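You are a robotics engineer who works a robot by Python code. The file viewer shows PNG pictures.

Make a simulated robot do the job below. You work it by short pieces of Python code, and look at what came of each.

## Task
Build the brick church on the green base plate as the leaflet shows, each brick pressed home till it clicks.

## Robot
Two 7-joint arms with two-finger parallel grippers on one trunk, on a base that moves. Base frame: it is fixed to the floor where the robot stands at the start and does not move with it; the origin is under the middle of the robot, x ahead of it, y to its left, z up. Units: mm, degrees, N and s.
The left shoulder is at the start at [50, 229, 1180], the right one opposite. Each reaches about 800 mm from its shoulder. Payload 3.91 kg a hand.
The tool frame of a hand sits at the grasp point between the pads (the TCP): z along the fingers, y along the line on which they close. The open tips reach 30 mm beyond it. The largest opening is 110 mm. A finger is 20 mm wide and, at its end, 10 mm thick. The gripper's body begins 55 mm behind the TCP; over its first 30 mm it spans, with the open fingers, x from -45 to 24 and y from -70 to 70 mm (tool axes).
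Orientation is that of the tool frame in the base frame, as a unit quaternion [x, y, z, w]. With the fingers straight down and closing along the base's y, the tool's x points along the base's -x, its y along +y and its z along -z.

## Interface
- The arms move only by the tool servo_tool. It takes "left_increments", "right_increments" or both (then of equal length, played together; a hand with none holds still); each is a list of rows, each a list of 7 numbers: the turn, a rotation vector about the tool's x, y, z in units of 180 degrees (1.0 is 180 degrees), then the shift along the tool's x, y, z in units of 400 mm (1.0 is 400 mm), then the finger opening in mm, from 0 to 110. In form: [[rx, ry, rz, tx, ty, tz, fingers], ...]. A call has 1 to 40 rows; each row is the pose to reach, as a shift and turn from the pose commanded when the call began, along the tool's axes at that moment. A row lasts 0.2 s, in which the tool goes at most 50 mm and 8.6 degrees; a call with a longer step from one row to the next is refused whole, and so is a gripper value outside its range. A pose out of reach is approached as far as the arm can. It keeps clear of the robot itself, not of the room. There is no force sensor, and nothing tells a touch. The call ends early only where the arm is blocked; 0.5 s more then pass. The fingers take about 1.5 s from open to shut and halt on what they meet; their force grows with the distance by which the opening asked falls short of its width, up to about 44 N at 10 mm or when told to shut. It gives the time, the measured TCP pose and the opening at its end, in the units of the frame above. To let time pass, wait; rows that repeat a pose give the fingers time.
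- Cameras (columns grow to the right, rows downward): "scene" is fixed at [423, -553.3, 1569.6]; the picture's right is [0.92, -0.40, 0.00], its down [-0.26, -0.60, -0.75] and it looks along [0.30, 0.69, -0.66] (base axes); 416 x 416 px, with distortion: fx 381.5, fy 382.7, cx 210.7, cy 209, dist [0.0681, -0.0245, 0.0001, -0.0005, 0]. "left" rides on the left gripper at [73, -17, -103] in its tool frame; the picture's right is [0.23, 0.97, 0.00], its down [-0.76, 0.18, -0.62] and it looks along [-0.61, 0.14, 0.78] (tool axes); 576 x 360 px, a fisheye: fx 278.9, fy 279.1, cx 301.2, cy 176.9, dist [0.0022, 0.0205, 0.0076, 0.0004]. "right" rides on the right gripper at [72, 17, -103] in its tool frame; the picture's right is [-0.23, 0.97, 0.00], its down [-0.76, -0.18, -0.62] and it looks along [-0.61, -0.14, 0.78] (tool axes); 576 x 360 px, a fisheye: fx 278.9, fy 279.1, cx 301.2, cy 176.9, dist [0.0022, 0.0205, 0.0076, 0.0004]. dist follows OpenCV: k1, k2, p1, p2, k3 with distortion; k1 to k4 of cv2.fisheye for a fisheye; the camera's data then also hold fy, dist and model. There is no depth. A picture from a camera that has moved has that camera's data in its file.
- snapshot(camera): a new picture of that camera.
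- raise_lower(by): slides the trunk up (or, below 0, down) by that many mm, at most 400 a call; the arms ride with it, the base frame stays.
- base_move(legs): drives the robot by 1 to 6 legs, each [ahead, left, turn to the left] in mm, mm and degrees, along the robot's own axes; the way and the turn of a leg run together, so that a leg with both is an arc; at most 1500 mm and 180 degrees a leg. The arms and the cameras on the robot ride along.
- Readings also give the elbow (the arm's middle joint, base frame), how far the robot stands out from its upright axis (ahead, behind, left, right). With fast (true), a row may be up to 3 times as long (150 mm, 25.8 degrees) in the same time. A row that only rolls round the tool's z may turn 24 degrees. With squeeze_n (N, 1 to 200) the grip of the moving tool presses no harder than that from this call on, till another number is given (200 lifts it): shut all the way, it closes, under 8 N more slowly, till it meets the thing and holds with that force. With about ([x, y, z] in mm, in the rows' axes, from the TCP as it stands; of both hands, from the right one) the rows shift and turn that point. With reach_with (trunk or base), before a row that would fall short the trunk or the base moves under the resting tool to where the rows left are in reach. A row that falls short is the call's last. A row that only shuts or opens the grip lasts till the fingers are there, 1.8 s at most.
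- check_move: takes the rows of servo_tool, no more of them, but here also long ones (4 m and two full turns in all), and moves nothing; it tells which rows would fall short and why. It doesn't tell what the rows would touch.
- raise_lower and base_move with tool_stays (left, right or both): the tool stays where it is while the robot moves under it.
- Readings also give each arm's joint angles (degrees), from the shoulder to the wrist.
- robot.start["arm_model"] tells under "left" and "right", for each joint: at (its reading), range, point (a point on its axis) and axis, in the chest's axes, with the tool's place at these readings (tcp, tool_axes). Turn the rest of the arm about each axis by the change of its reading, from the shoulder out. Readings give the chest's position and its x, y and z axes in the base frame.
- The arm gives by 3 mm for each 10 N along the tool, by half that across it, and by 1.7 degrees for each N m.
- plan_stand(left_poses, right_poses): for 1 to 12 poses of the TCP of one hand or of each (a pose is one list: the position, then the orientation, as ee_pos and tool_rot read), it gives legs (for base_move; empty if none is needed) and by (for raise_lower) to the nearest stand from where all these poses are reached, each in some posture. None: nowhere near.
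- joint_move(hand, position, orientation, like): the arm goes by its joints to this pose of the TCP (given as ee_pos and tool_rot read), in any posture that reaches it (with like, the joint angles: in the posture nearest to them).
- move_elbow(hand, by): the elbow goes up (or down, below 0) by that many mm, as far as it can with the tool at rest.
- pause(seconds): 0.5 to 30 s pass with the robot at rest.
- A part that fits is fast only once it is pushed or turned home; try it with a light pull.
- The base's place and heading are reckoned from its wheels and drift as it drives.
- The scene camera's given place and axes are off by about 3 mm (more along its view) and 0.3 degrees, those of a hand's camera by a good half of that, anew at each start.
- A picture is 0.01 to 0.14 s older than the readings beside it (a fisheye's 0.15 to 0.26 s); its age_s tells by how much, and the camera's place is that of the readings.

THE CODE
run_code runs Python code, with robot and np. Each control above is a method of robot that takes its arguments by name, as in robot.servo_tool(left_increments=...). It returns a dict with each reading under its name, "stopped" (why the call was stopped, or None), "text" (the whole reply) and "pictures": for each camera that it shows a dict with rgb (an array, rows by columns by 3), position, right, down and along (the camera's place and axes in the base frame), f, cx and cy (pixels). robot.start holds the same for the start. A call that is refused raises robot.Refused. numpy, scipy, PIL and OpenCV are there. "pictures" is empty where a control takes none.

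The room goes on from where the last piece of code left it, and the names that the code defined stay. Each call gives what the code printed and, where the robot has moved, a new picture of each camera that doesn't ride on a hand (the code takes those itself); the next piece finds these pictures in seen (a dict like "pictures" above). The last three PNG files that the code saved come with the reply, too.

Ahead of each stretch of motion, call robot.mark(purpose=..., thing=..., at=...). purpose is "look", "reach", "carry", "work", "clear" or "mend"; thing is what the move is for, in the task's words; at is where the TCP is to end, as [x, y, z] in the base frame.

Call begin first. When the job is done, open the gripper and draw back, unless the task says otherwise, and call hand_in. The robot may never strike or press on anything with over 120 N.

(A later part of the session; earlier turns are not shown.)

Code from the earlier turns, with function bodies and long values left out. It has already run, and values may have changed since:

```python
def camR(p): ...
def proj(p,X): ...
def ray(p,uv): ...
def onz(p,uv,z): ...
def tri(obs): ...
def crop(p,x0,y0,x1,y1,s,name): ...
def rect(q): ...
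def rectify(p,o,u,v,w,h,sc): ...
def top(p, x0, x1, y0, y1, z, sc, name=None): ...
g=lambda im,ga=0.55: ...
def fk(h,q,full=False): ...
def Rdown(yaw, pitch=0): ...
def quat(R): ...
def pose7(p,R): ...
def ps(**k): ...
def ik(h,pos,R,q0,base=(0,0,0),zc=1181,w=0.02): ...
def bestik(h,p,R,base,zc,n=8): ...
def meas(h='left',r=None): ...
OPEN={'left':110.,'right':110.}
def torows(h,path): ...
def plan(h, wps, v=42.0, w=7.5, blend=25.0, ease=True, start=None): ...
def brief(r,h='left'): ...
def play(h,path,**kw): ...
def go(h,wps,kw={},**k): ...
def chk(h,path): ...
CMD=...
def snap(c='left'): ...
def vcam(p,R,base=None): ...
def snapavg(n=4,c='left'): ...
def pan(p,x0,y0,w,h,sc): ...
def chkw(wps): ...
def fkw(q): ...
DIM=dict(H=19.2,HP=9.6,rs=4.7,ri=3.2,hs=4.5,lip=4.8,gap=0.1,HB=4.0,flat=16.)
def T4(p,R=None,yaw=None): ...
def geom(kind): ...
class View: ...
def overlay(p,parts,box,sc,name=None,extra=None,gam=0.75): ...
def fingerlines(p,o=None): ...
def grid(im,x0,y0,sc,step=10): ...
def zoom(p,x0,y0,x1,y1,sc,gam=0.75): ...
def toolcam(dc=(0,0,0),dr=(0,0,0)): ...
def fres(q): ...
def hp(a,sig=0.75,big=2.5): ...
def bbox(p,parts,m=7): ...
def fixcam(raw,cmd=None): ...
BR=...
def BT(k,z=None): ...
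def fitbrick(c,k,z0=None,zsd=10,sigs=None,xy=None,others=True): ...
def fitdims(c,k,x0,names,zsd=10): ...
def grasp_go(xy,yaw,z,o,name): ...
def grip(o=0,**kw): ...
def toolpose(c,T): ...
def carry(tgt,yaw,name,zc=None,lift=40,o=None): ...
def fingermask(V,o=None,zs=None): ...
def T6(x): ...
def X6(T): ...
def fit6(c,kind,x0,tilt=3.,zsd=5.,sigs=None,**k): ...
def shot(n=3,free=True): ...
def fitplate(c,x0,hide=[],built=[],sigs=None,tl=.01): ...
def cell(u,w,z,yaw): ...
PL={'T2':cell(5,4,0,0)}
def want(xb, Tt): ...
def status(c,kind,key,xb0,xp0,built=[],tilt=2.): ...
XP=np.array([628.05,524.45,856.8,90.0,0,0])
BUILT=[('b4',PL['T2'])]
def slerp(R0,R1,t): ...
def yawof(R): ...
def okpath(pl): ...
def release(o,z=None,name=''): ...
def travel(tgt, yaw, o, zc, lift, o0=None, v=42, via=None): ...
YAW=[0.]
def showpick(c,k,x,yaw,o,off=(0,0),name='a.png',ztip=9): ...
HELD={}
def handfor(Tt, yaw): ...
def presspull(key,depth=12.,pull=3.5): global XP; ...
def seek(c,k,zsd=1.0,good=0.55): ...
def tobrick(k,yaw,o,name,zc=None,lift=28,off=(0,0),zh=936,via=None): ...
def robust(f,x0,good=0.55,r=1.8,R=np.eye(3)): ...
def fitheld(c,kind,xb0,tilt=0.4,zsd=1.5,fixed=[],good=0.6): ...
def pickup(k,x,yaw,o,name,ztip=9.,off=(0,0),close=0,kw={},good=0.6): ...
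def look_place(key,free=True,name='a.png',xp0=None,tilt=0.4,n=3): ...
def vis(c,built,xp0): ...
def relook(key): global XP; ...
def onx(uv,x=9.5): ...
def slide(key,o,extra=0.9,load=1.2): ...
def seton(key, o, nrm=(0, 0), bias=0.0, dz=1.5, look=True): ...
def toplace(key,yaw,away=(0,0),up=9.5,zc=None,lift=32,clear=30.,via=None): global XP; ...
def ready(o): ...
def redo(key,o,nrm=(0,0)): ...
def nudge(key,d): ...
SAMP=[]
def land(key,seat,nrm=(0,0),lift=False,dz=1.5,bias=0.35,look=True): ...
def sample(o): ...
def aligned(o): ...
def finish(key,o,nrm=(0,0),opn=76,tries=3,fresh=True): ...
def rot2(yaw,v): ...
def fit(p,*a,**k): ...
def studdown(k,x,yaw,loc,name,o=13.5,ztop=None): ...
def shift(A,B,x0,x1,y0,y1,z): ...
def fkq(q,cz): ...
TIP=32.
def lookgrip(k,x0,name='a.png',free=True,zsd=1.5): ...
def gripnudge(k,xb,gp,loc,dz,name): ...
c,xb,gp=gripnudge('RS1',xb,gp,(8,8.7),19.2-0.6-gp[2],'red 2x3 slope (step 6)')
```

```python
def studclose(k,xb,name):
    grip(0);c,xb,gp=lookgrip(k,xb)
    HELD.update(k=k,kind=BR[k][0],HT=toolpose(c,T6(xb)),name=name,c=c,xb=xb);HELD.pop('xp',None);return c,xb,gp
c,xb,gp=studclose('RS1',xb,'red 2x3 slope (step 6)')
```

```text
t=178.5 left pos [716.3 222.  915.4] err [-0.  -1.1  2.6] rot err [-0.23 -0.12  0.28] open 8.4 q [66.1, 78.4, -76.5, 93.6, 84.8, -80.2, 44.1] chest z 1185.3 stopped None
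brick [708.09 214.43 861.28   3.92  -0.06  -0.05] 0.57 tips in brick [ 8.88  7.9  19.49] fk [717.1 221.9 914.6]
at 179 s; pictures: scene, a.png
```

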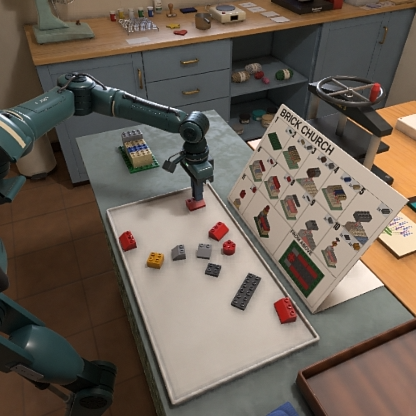

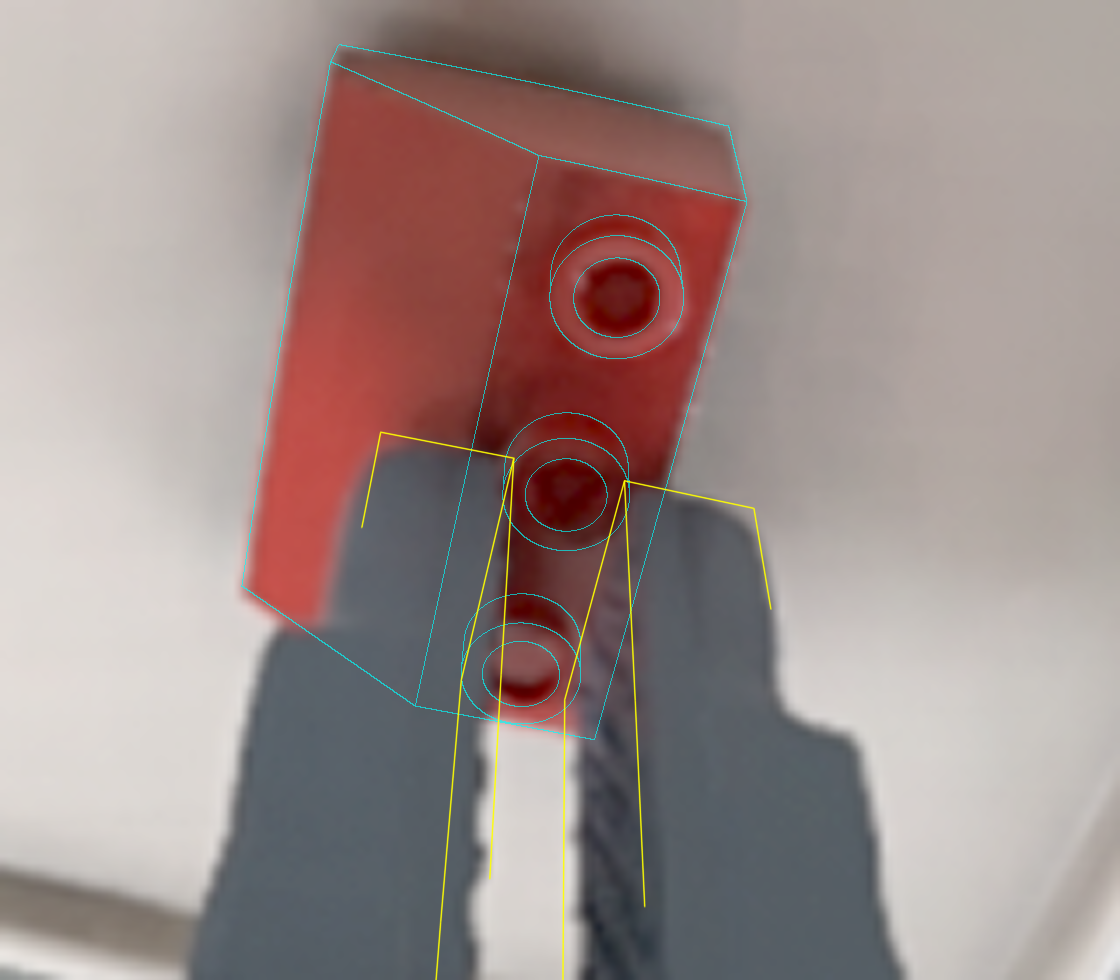

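```python
fitdims(c,'RS1',xb[:4],['lip','flat'],zsd=0.3)
DIM['lip']=6.6
p,R=CMD['left'];robot.mark(purpose='carry',thing=HELD['name'],at=[645,535,962])
go('left',[(p+[0,0,16],R,None,12)])
c,xb2,gp2=lookgrip('RS1',xb+[0,0,16,0,0,0],name='b.png')
if np.abs(gp2-gp).max()<1.2:
    HELD['HT']=toolpose(c,T6(xb2));del BR['RS1']
    o=toplace('RS1',90,away=(0,-3.2),up=11,lift=16)
```

```text
RS1 [708.06 214.43 861.25   3.87] {'lip': np.float64(5.57), 'flat': np.float64(15.8)} [0.06 0.04 0.16 0.12 0.34 0.24] 0.57
t=179.8 left pos [717.3 222.2 929.9] err [ 1.  -0.9  1.1] rot err [-0.23 -0.01  0.28] open 8.4 q [67.3, 78.9, -75.4, 94.2, 85.2, -82.4, 44.1] chest z 1185.3 stopped None
brick [708.37 214.56 876.71   3.93  -0.24  -0.22] 0.77 tips in brick [ 8.6   7.77 20.05] fk [717.7 222.4 929.4]
t=183.9 left pos [634.3 538.4 965.4] err [-1.1 -0.8  0.5] rot err [ 0.    0.   -0.15] open 8.4 q [70.5, 107.3, -85.0, 71.7, 99.9, -78.9, 79.3] chest z 1183.8 stopped None
brick [643.39 531.2  910.24  90.38  -0.05  -2.26] 0.71 in tool [ 8.05 -7.92 54.64] | plate [627.92 527.59 857.07  90.38] 0.76 
   OFF [-0.47 -4.49  8.37 -0.01 -0.05 -2.26]
at 184 s; pictures: scene, b.png, a.png
```

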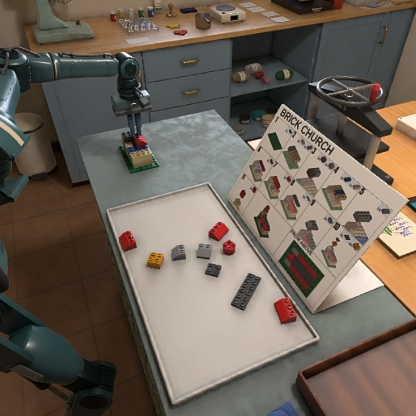

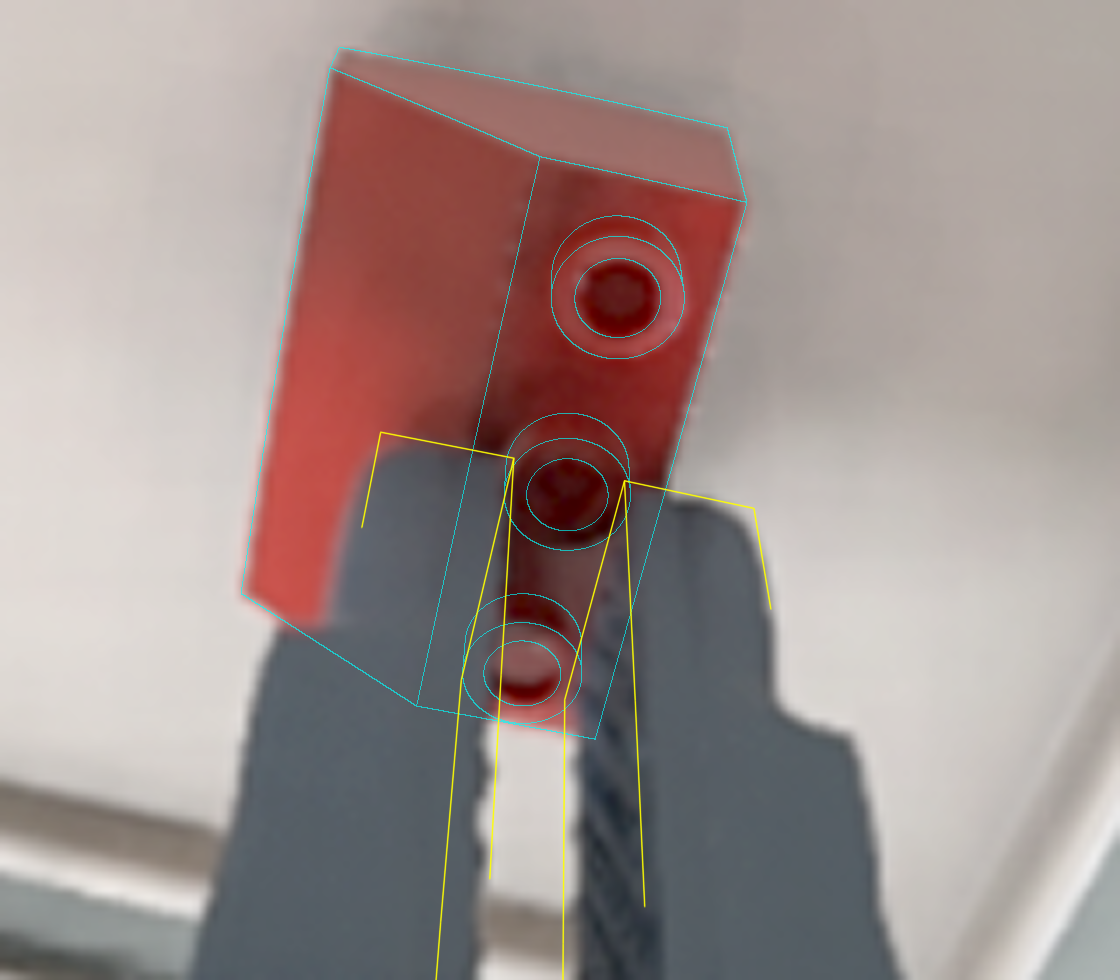

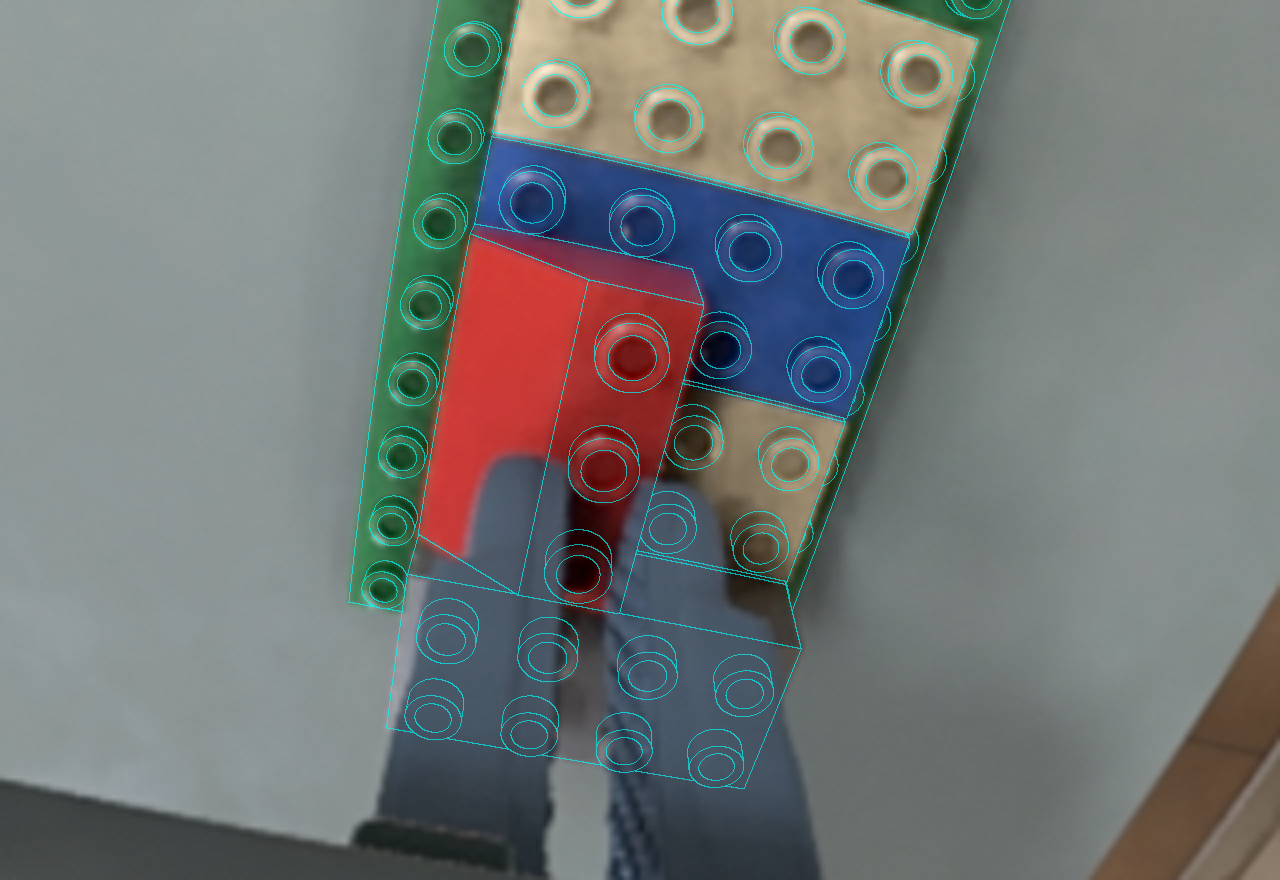

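```python
SAMP.clear();s=sample(o);print(s)
s[2]-=1.8
HELD['HT'][2,3]-=1.5
o=land('RS1',s,nrm=(0,1),bias=0.3)
```

```text
[635.901567   543.68550375 956.51370001]
t=185.3 left pos [635.7 543.6 958.7] err [-0.2 -0.4  2.5] rot err [ 0.08 -0.08  0.  ] open 8.4 q [70.3, 106.6, -86.2, 70.1, 100.6, -77.7, 78.2] chest z 1183.4 stopped None
brick [643.91 535.29 905.72  90.42  -0.57  -1.3 ] 0.76 in tool [ 8.35 -8.13 53.59] | plate [628.05 527.11 857.18  90.3 ] 0.75 
   OFF [-0.09  0.1   3.74  0.12 -0.56 -1.29]
   hand above seat [-0.32 -0.51  4.59]
at 185 s; pictures: scene, a.png
```

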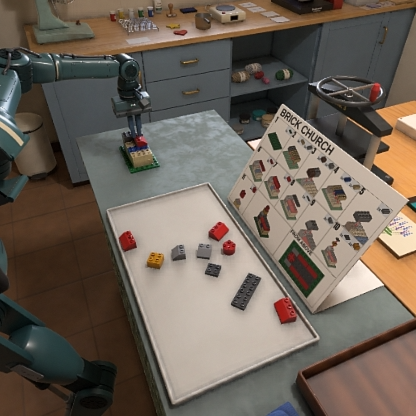

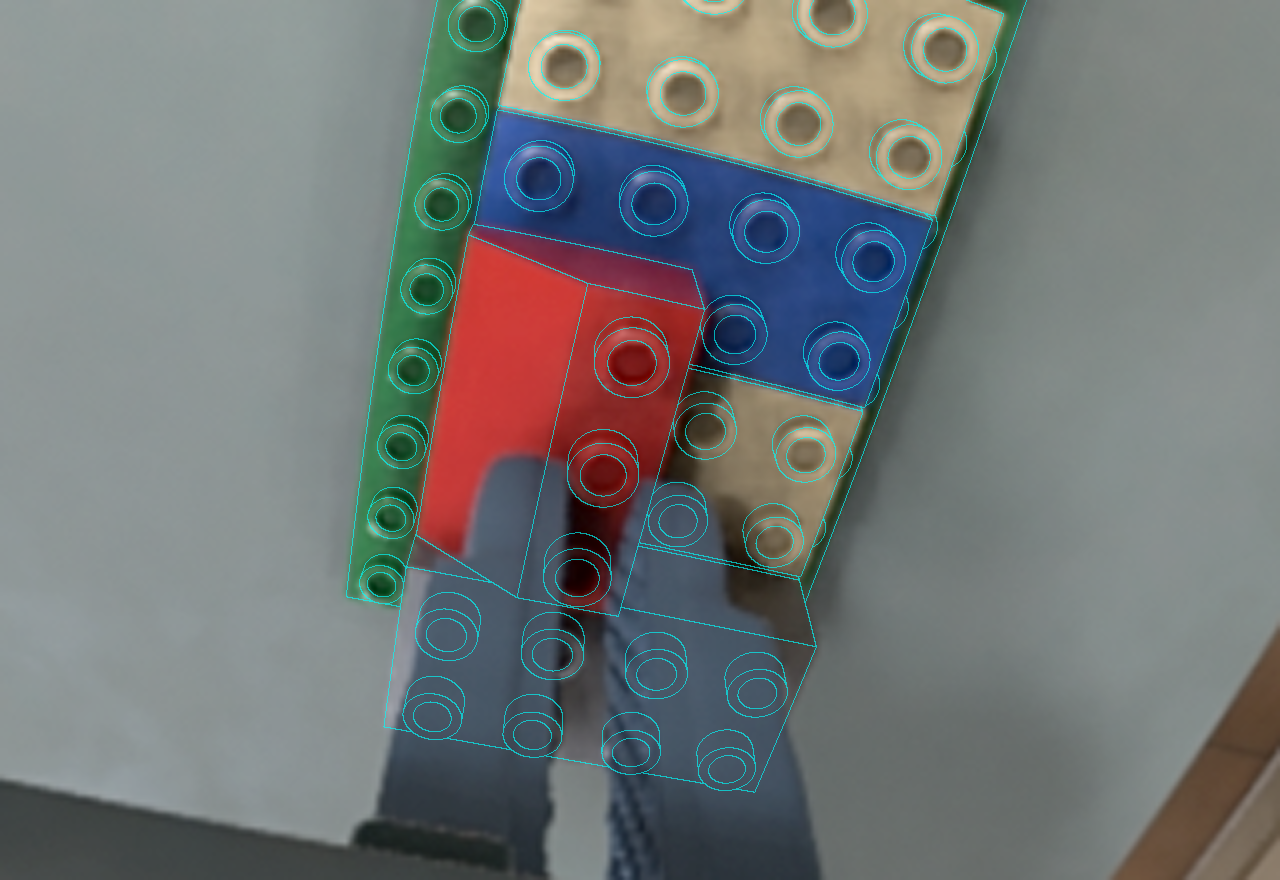

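```python
def presspull2(key,depth=12.,pull=3.0,slip=0.):
    global XP
    seat,R=HELD['seat'],HELD['R']
    robot.mark(purpose='work',thing='press home and pull lightly: '+HELD['name'],at=seat.round(1).tolist())
    pl=plan('left',[(seat-[0,0,depth],R,None,5)]);play('left',pl+[pl[-1]])
    HELD['HT'][2,3]-=slip
    c,xb,xp,o=look_place(key,free=False,xp0=HELD['xp'],name='b.png',tilt=1.0);HELD['HT']=toolpose(c,T6(xb));print('   hand above seat',(c['pm']-seat).round(2))
    if not(abs(o[2])<1.2 and np.abs(o[:2]).max()<1): print('   NOT SEATED');HELD['o']=o;return False
    seat[2]+=np.clip(c['pm'][2]-seat[2],-2,2)*0.7
    go('left',[(seat+[0,0,pull],R,None,8)])
    xp0=xp.copy();xp0[2]+=pull-1
    c,xb,xp,o=look_place(key,free=False,xp0=xp0);print('   hand above seat',(c['pm']-seat).round(2));HELD['o']=o
    if abs(o[2])<1.2 and np.abs(o[:2]).max()<1:
        XP[:2]=xp[:2]-(c['pm']-CMD['left'][0])[:2];XP[3]=xp[3];BUILT.append((HELD['kind'],PL[key]));print('   FAST');return True
    print('   CAME LOOSE');return False
HELD['seat'][2]=953.2
ok=presspull2('RS1',slip=1.2)
```

```text
t=186.5 left pos [635.8 543.  955.2] err [-0.1 -1.  14. ] rot err [ 0.08 -0.73  0.08] open 8.4 q [70.1, 106.3, -87.3, 69.6, 101.3, -76.1, 77.8] chest z 1183.2 stopped None
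brick [643.93 534.33 902.45  90.43  -0.21  -0.44] 0.75 in tool [ 8.82 -7.71 52.32] | plate [627.98 526.38 856.83  90.25] 0.75 
   OFF [-0.   -0.12  0.81  0.17 -0.2  -0.43]
   hand above seat [-0.39 -1.01  1.48]
t=187.7 left pos [637.  544.4 956.2] err [ 1.1  0.4 -1. ] rot err [ 0.16  0.16 -0.08] open 8.4 q [69.8, 106.3, -86.2, 69.9, 100.8, -77.4, 78.1] chest z 1183.2 stopped None
brick [644.99 535.61 904.56  90.3    0.05  -0.26] 0.76 in tool [ 8.63 -7.92 51.9 ] | plate [628.86 527.55 859.55  90.22] 0.75 
   OFF [ 0.15 -0.    0.21  0.08  0.05 -0.26]
   hand above seat [1.24 0.12 2.25]
   FAST
at 188 s; pictures: scene, b.png, a.png
```

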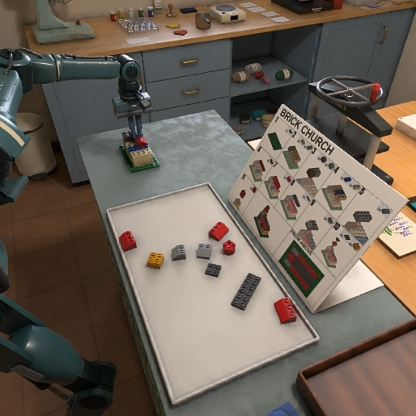

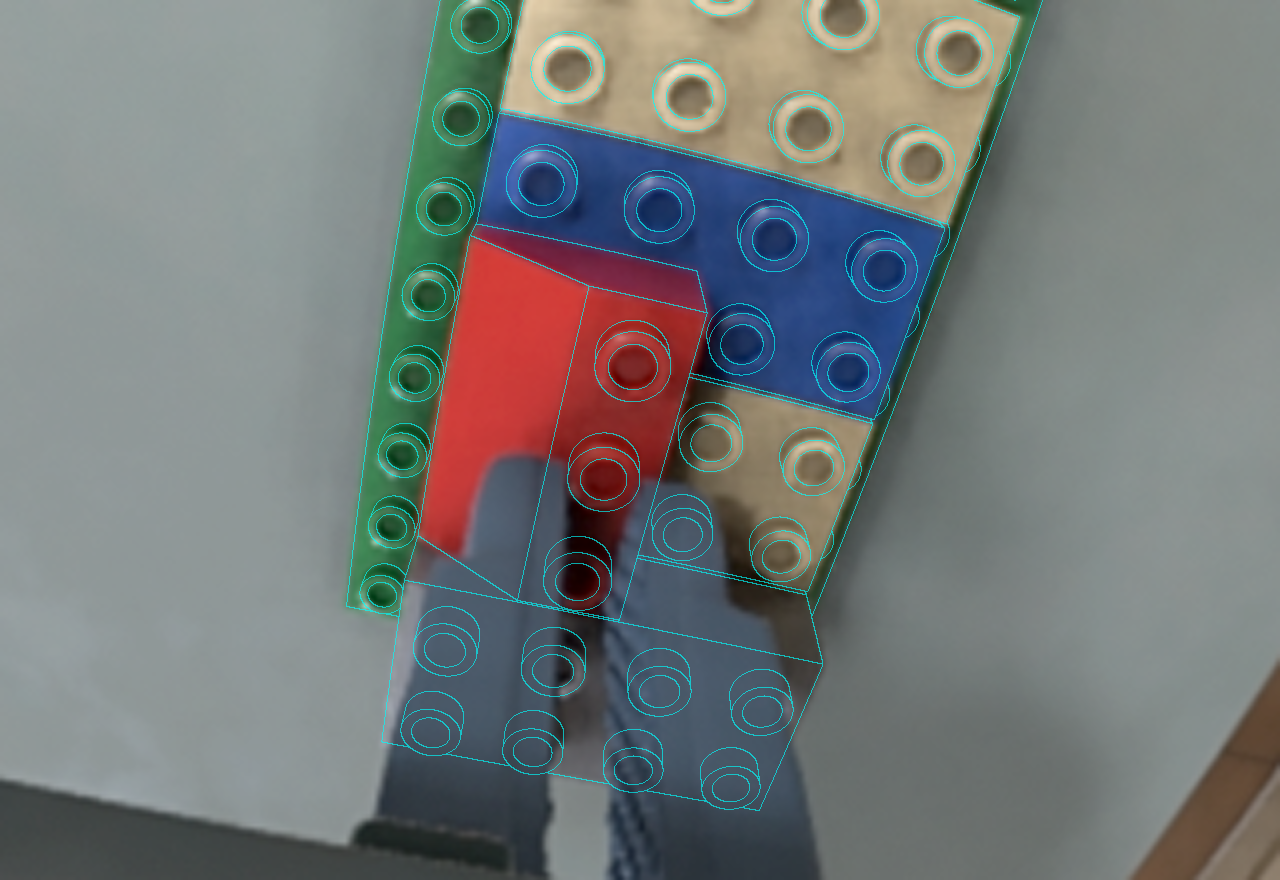

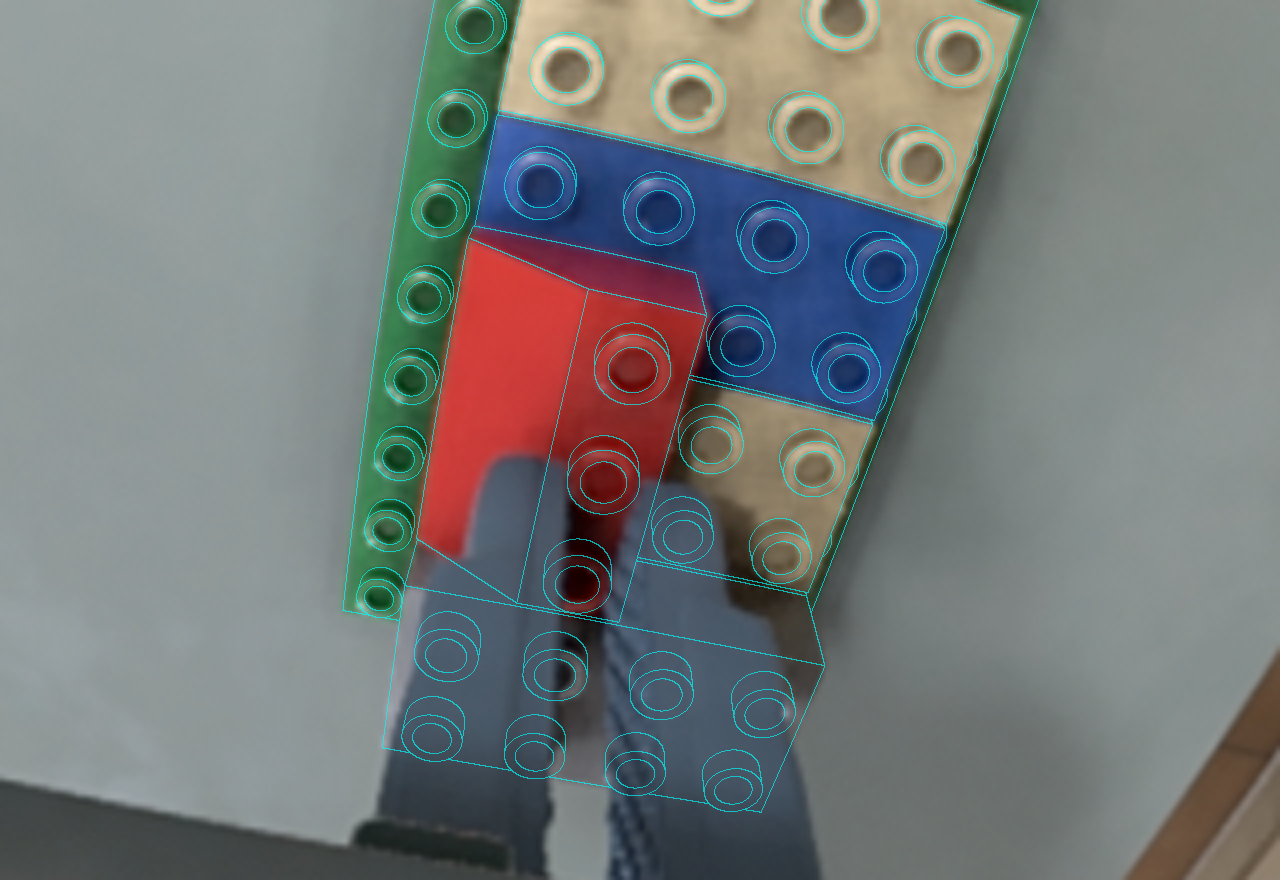

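```python
def tostuds(k,yaw,loc,name,o=17.,zc=985,lift=14,zh=923.8,via=None):
    b=BR[k];tgt=np.r_[np.array(b[1:3])+rot2(b[3],loc),zh];p,R=CMD['left'];y0=YAW[0];Y=lambda t:Rdown(y0+(yaw-y0)*t)
    u=tgt-p;u[2]=0;L=np.linalg.norm(u);u/=L;zc=p[2]+lift+4
    bq=np.r_[(p+u*50)[:2],zc];cq=np.r_[(tgt-u*45)[:2],958];mid=(bq+cq)/2 if via is None else np.array(via,float)
    pl=plan('left',[(p+[0,0,lift],R,None,14),(bq,Y(.12),o,36),(mid,Y(.55),o),(cq,Y(.95),o),(tgt+[0,0,26],Y(1),o,24),(tgt+[0,0,22],Y(1),o,5),(tgt,Y(1),o,9)],w=8.2)
    if not okpath(pl):return None
    robot.mark(purpose='reach',thing=name,at=tgt.round(1).tolist());play('left',pl);YAW[0]=yaw
    return lookgrip(k,np.array([b[1],b[2],863.3,b[3]]))
release(15,HELD['seat'][2]+0.5,HELD['name'])
res=tostuds('RS2',30.5,(8,8),'second red 2x3 slope (step 6)')
if res:c,xb,gp=res
```

```text
t=188.4 left pos [637.5 543.4 955. ] err [ 1.6 -0.6  0.3] rot err [ 0.16  0.   -0.08] open 15.5 q [69.8, 106.3, -86.5, 69.8, 100.9, -77.0, 78.0] chest z 1183.4 stopped None
t=192.4 left pos [725.9  96.6 924.2] err [ 0.1 -0.8  0.4] rot err [-0.22 -0.06  0.13] open 16.5 q [71.0, 61.4, -77.2, 91.7, 80.9, -86.2, 85.5] chest z 1185.3 stopped None
brick [721.87  86.4  863.4   30.7    0.17   0.11] 0.61 tips in brick [ 8.89  7.46 28.39] fk [725.5  97.1 923. ]
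at 192 s; pictures: scene, a.png
```

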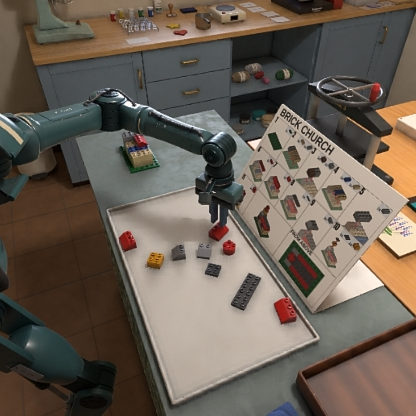

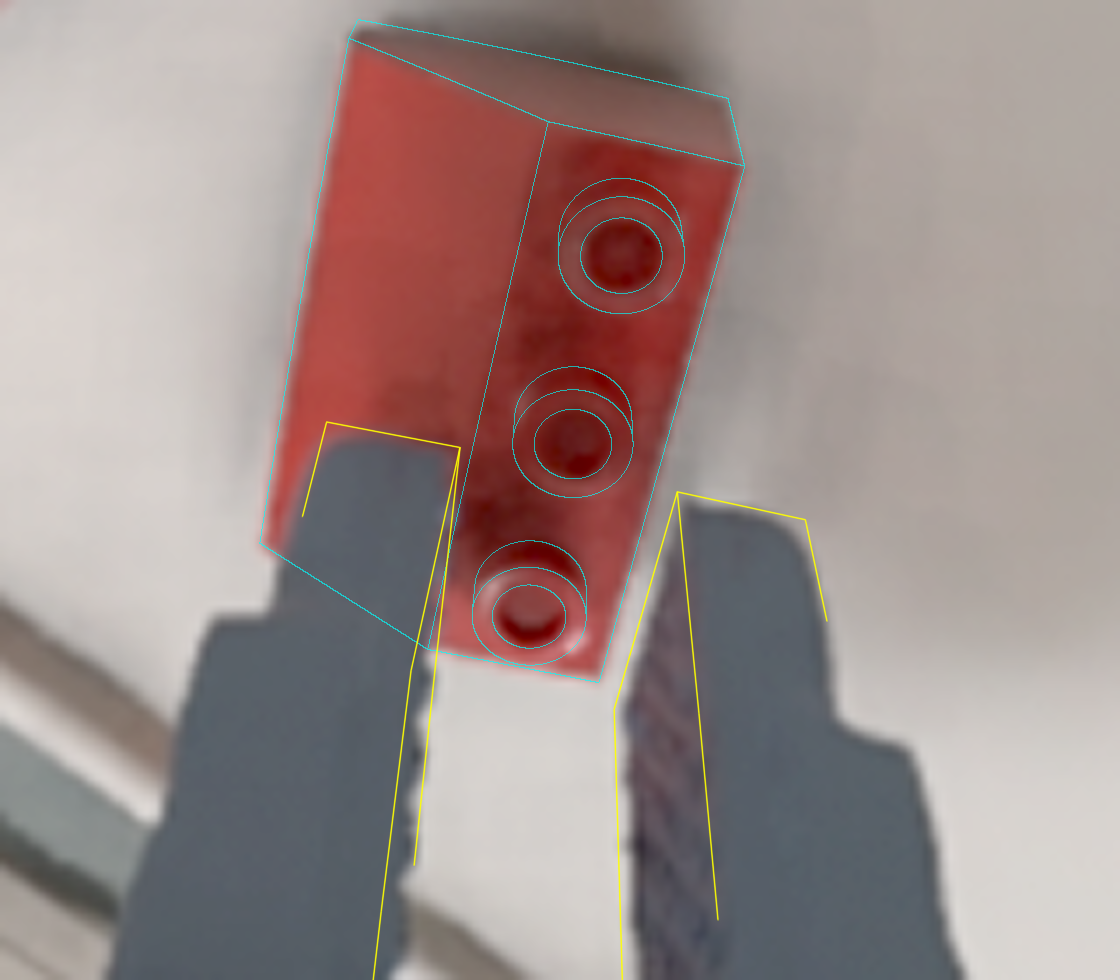

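```python
def studgrip(k,xb,gp,loc,name,sq=12,zt=18.4):
    p,R=CMD['left'];d=rot2(xb[3],np.array(loc)-gp[:2]);z0=p[2]-gp[2];o=OPEN['left']
    R1=Rdown(YAW[0]+((xb[3]-YAW[0]+45)%90-45));YAW[0]+=(xb[3]-YAW[0]+45)%90-45
    P_=lambda z:np.r_[p[:2]+d,z0+z]
    robot.mark(purpose='reach',thing=name,at=P_(19.2).round(1).tolist())
    rows=[(P_(min(gp[2],26.5)),R1,o),(P_(24),R1,o),(P_(21.8),R1,o),(P_(21),R1,11.5),(P_(19.6),R1,11.5),(P_(zt),R1,11.5),(P_(zt),R1,0)]
    play('left',rows,squeeze_n=sq);c,xb,gp=lookgrip(k,xb)
    HELD.update(k=k,kind=BR[k][0],HT=toolpose(c,T6(xb)),name=name,c=c,xb=xb);HELD.pop('xp',None);return c,xb,gp
c,xb,gp=studgrip('RS2',xb,gp,(7.8,8),'second red 2x3 slope (step 6)')
```

```text
t=194.7 left pos [725.1  94.9 915.8] err [ 0.5 -2.4  2. ] rot err [-0.3  -0.2  -0.07] open 9.1 q [70.1, 61.1, -77.3, 91.3, 80.3, -85.1, 85.5] chest z 1185.3 stopped None
brick [721.44  86.13 862.1   30.96   0.08   0.02] 0.61 tips in brick [ 8.46  7.82 19.7 ] fk [726.1  96.2 915.2]
at 195 s; pictures: scene, a.png
```

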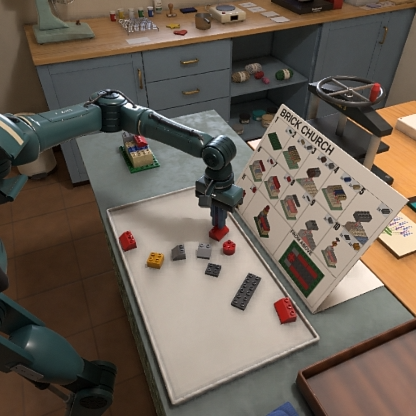

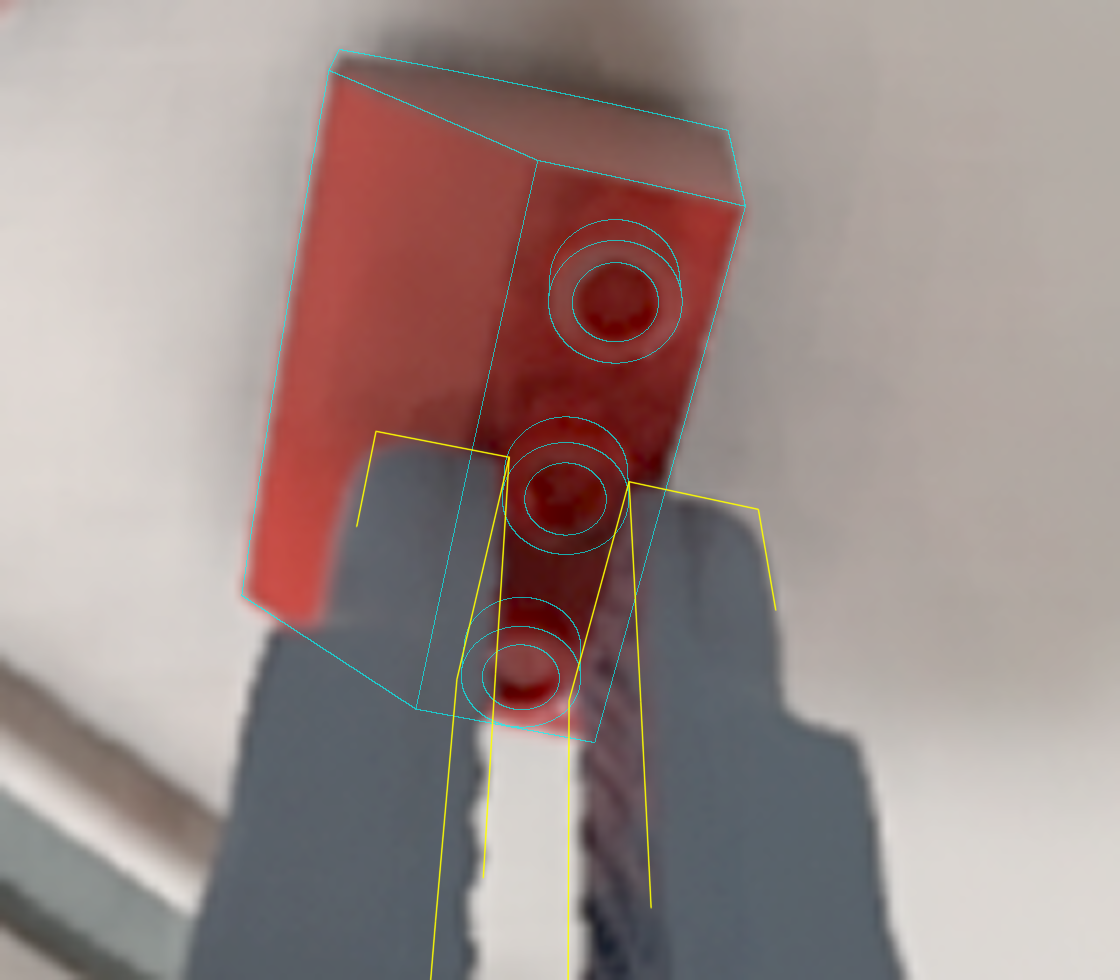

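```python
def heldcheck(name='b.png'):
    c=shot(3);xb,inf=fitheld(c,HELD['kind'],X6(T4(*c['tcp'])@HELD['HT']),tilt=1.0);Tt=toolpose(c,T6(xb));gp=(np.linalg.inv(Tt)@[0,0,TIP,1])[:3]
    print('held: tips in brick',gp.round(2),'tilt',xb[4:].round(2),round(inf['expl'],2));HELD['HT']=Tt
    if name:overlay(c,[(HELD['kind'],T6(xb))],(220,50,380,190),6,name,gam=0.55)
    return gp
def toplace2(key,yaw,away=(0,0),up=11.,clear=30.):
    # goes on from a point in free air
    XP[2]=857.0
    seat,yw=handfor(T6(XP)@PL[key],yaw);h=seat+np.r_[away,up];top_=seat+np.r_[away,max(clear,up+10)]
    p,R=CMD['left'];zc=top_[2]+10;u=top_-p;u[2]=0;L=np.linalg.norm(u);u/=L;y0=YAW[0];Y=lambda t:Rdown(y0+(yw-y0)*t)
    m=np.r_[(p+u*(L-150))[:2],zc];c=np.r_[(top_-u*45)[:2],zc]
    pl=plan('left',[(m,Y((L-150)/L),None),(c,Y(.95),None),(top_+[0,0,4],Y(1),None,24),(top_,Y(1),None,5),(h,Y(1),None,8)],w=8.2)
    if not okpath(pl):return None
    robot.mark(purpose='carry',thing=HELD['name'],at=seat.round(1).tolist());play('left',pl);YAW[0]=yw
    return relook(key)
p,R=CMD['left'];robot.mark(purpose='carry',thing=HELD['name'],at=[636,496,954])
go('left',[(p+[0,0,26],R,None,18),(p+[-8,45,44],Rdown(38),None,36),([692,240,968],Rdown(52),None)]);YAW[0]=52.
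gp2=heldcheck();del BR['RS2']
if gp2[2]<21.0: o=toplace2('RS2',90,away=(0,-3))
```

```text
t=196.6 left pos [691.5 239.  966.9] err [-0.5 -1.  -1.1] rot err [0.   0.26 0.21] open 9.1 q [71.1, 85.2, -75.0, 100.9, 87.9, -86.8, 92.9] chest z 1185.0 stopped None
held: tips in brick [ 8.22  7.77 20.15] tilt [ 0.22 -0.48] 0.78
t=199.2 left pos [637.2 493.3 963.9] err [ 1.2  0.8 -1.1] rot err [0.32 0.   0.03] open 9.1 q [72.2, 108.5, -84.9, 82.1, 97.0, -79.0, 88.6] chest z 1182.5 stopped None
brick [643.91 484.93 912.53  90.31   0.11  -1.13] 0.58 in tool [ 7.84 -7.89 52.47] | plate [627.8  526.79 856.88  90.15] 0.64 
   OFF [ 0.   -1.9  10.86  0.16  0.11 -1.12]
at 199 s; pictures: scene, b.png, a.png
```

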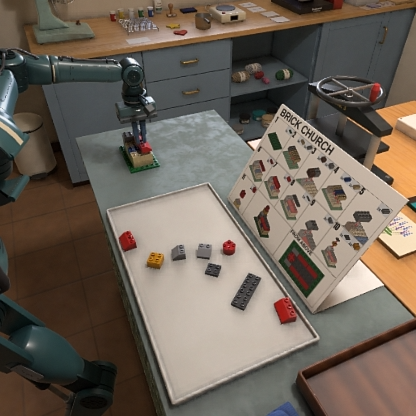

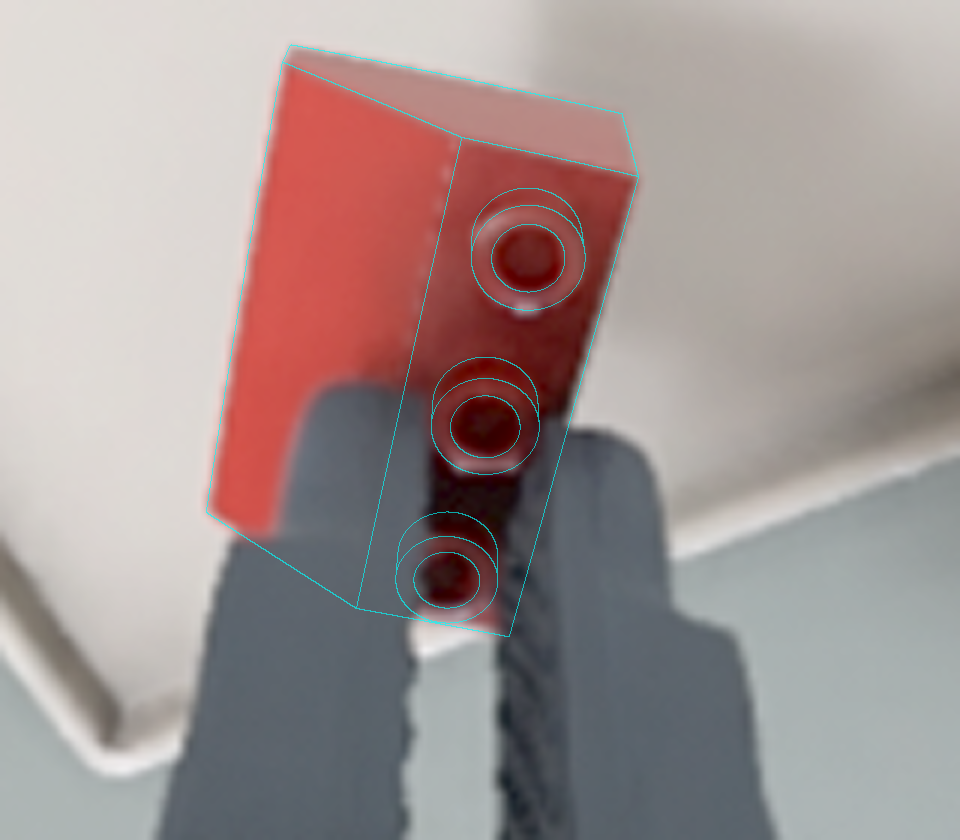

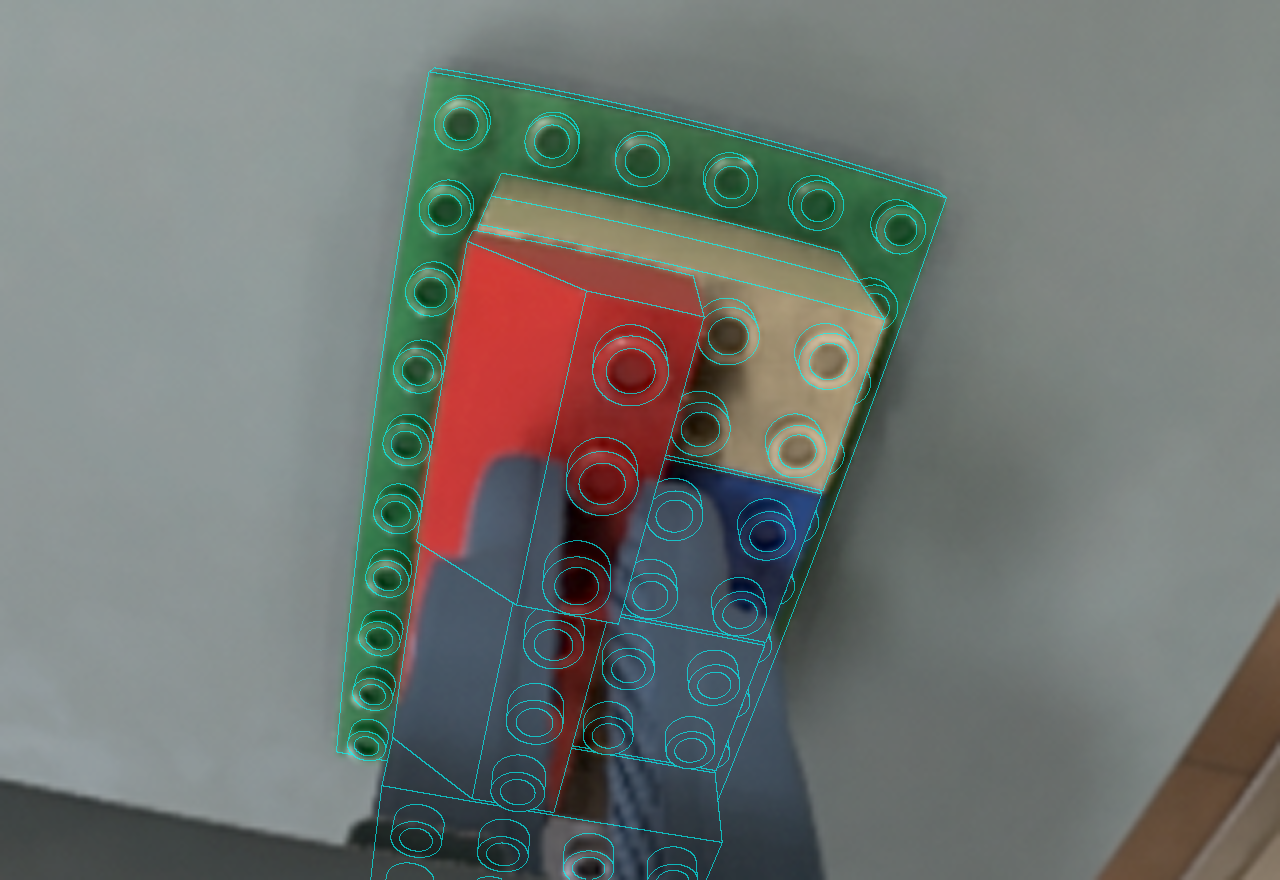

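```python
SAMP.clear();s=sample(o);s[2]-=0.4
o=land('RS2',s,nrm=(0,1),bias=0.3)
if not aligned(o) and HELD['good'] and np.abs(o[:2]).max()<2.5: o=land('RS2',np.mean(SAMP,0),nrm=(0,1),bias=0.3,lift=True)
if aligned(o):
    ok=presspull2('RS2')
```

```text
t=200.7 left pos [636.  494.  957.7] err [-0.  -0.7  2.4] rot err [ 0.24 -0.08  0.28] open 9.1 q [71.9, 108.3, -86.1, 81.6, 97.4, -77.6, 88.2] chest z 1182.8 stopped None
brick [644.51 486.18 905.86  90.2   -0.28  -1.1 ] 0.62 in tool [ 7.92 -8.02 52.25] | plate [628.45 525.83 857.83  90.03] 0.64 
   OFF [ 0.04  0.35  3.24  0.17 -0.28 -1.1 ]
   hand above seat [ 0.32 -0.82  4.34]
t=202.0 left pos [636.4 495.  954.1] err [ 0.4  0.3 11.8] rot err [-0.   -0.32  0.11] open 9.2 q [71.6, 107.9, -86.8, 81.0, 98.0, -76.5, 87.6] chest z 1182.5 stopped None
brick [643.94 487.   902.66  89.78  -0.96  -0.79] 0.71 in tool [ 7.83 -8.13 52.09] | plate [627.81 526.46 858.11  89.77] 0.62 
   OFF [ 0.29  0.6  -0.25  0.01 -0.96 -0.79]
   hand above seat [-0.51  0.03  0.39]
t=203.1 left pos [635.6 495.3 956.3] err [-0.4  0.6 -1.3] rot err [-0.16  0.16 -0.05] open 9.2 q [71.4, 108.1, -85.8, 81.3, 97.8, -77.8, 87.6] chest z 1182.9 stopped None
brick [644.22 487.63 904.77  89.86  -0.38  -0.44] 0.72 in tool [ 7.8  -8.14 52.35] | plate [628.07 527.04 860.51  89.83] 0.61 
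   OFF [ 0.27  0.64 -0.55  0.03 -0.38 -0.44]
   hand above seat [0.21 0.8  2.52]
   FAST
at 203 s; pictures: scene, b.png, a.png
```

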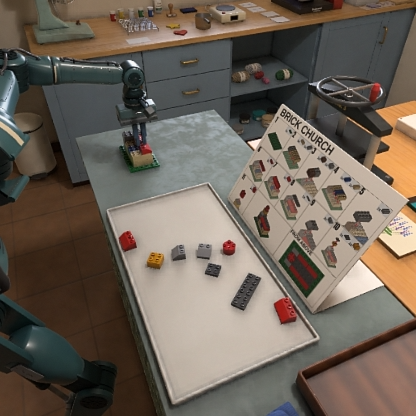

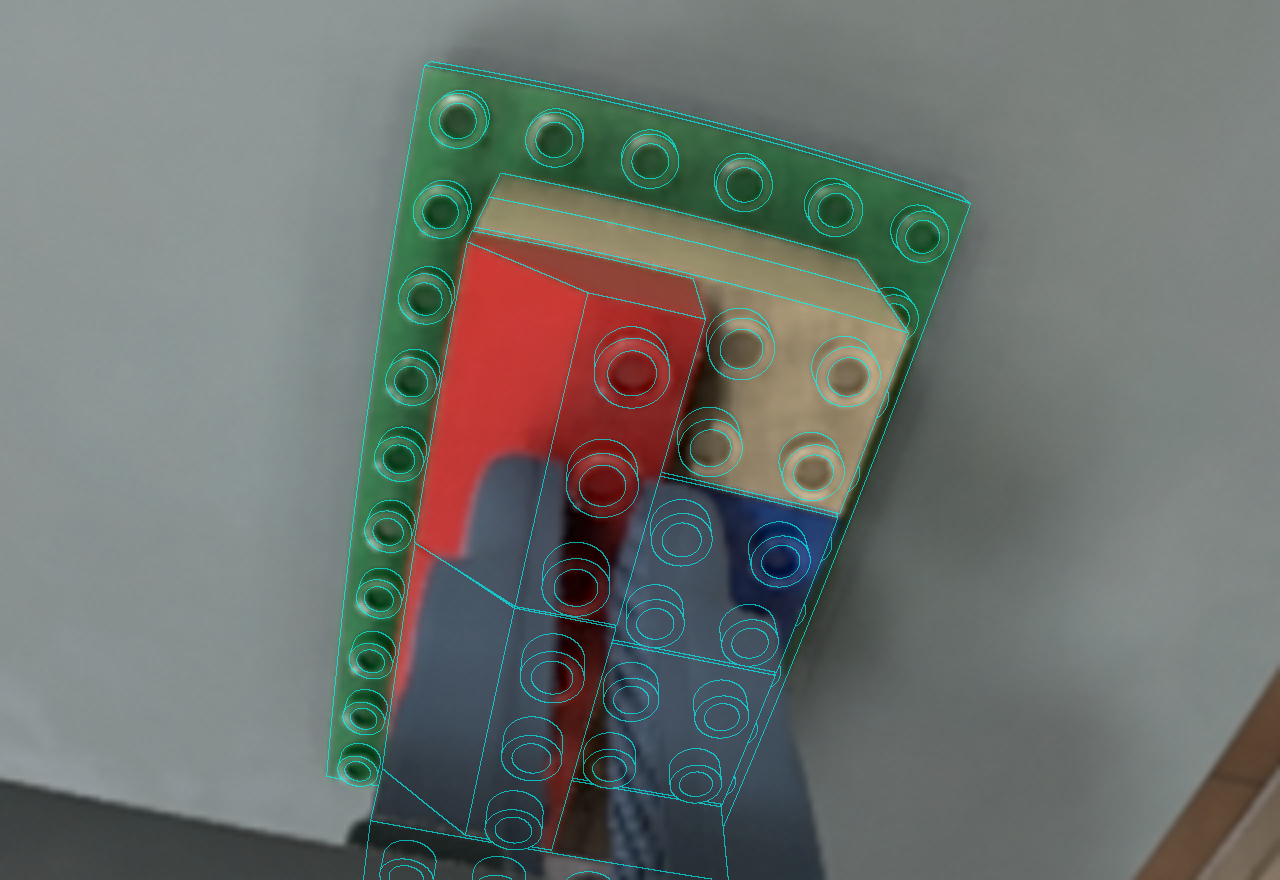

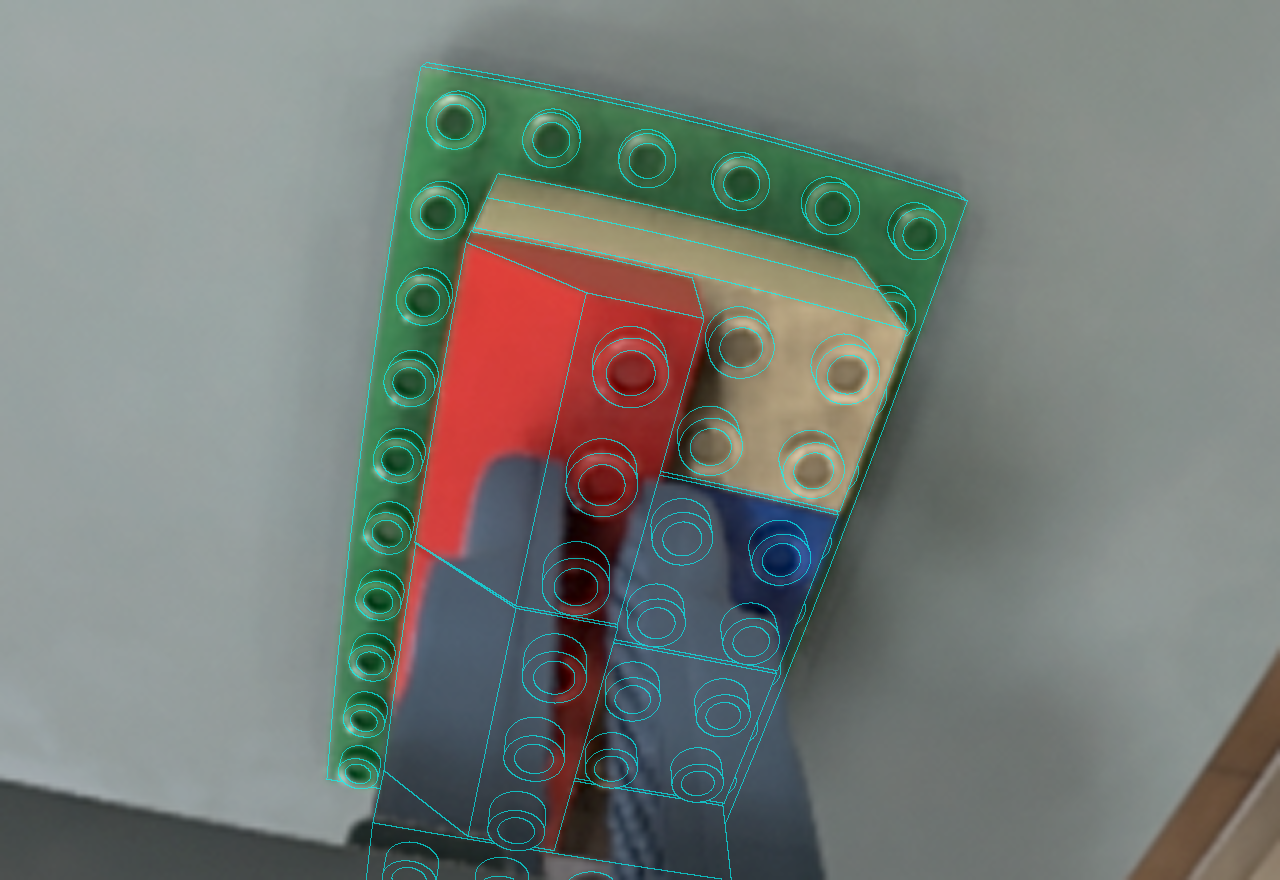

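```python
release(15,HELD['seat'][2]+0.3,HELD['name'])
BR['RS4'][1:]=[753,-186,-101]
res=tostuds('RS4',79,(-8,8),'red 2x3 slope (step 7)')
if res:c,xb,gp=res
```

```text
t=203.8 left pos [635.6 495.9 955.6] err [-0.4  1.2  0.7] rot err [-0.24  0.08 -0.05] open 14.8 q [71.4, 108.0, -86.1, 81.1, 98.0, -77.4, 87.5] chest z 1183.1 stopped None
t=208.9 left pos [ 762.9 -179.6  923.2] err [ 0.5  0.1 -0.6] rot err [-0.16  0.02  0.13] open 17.2 q [79.8, 6.8, -79.1, 34.4, 76.4, -87.0, 131.4] chest z 1184.4 stopped None
brick [ 749.48 -183.92  861.77 -101.67   -0.      0.25] 0.54 tips in brick [-6.85 11.79 30.  ] fk [ 764.2 -179.9  923. ]
at 209 s; pictures: scene, a.png
```

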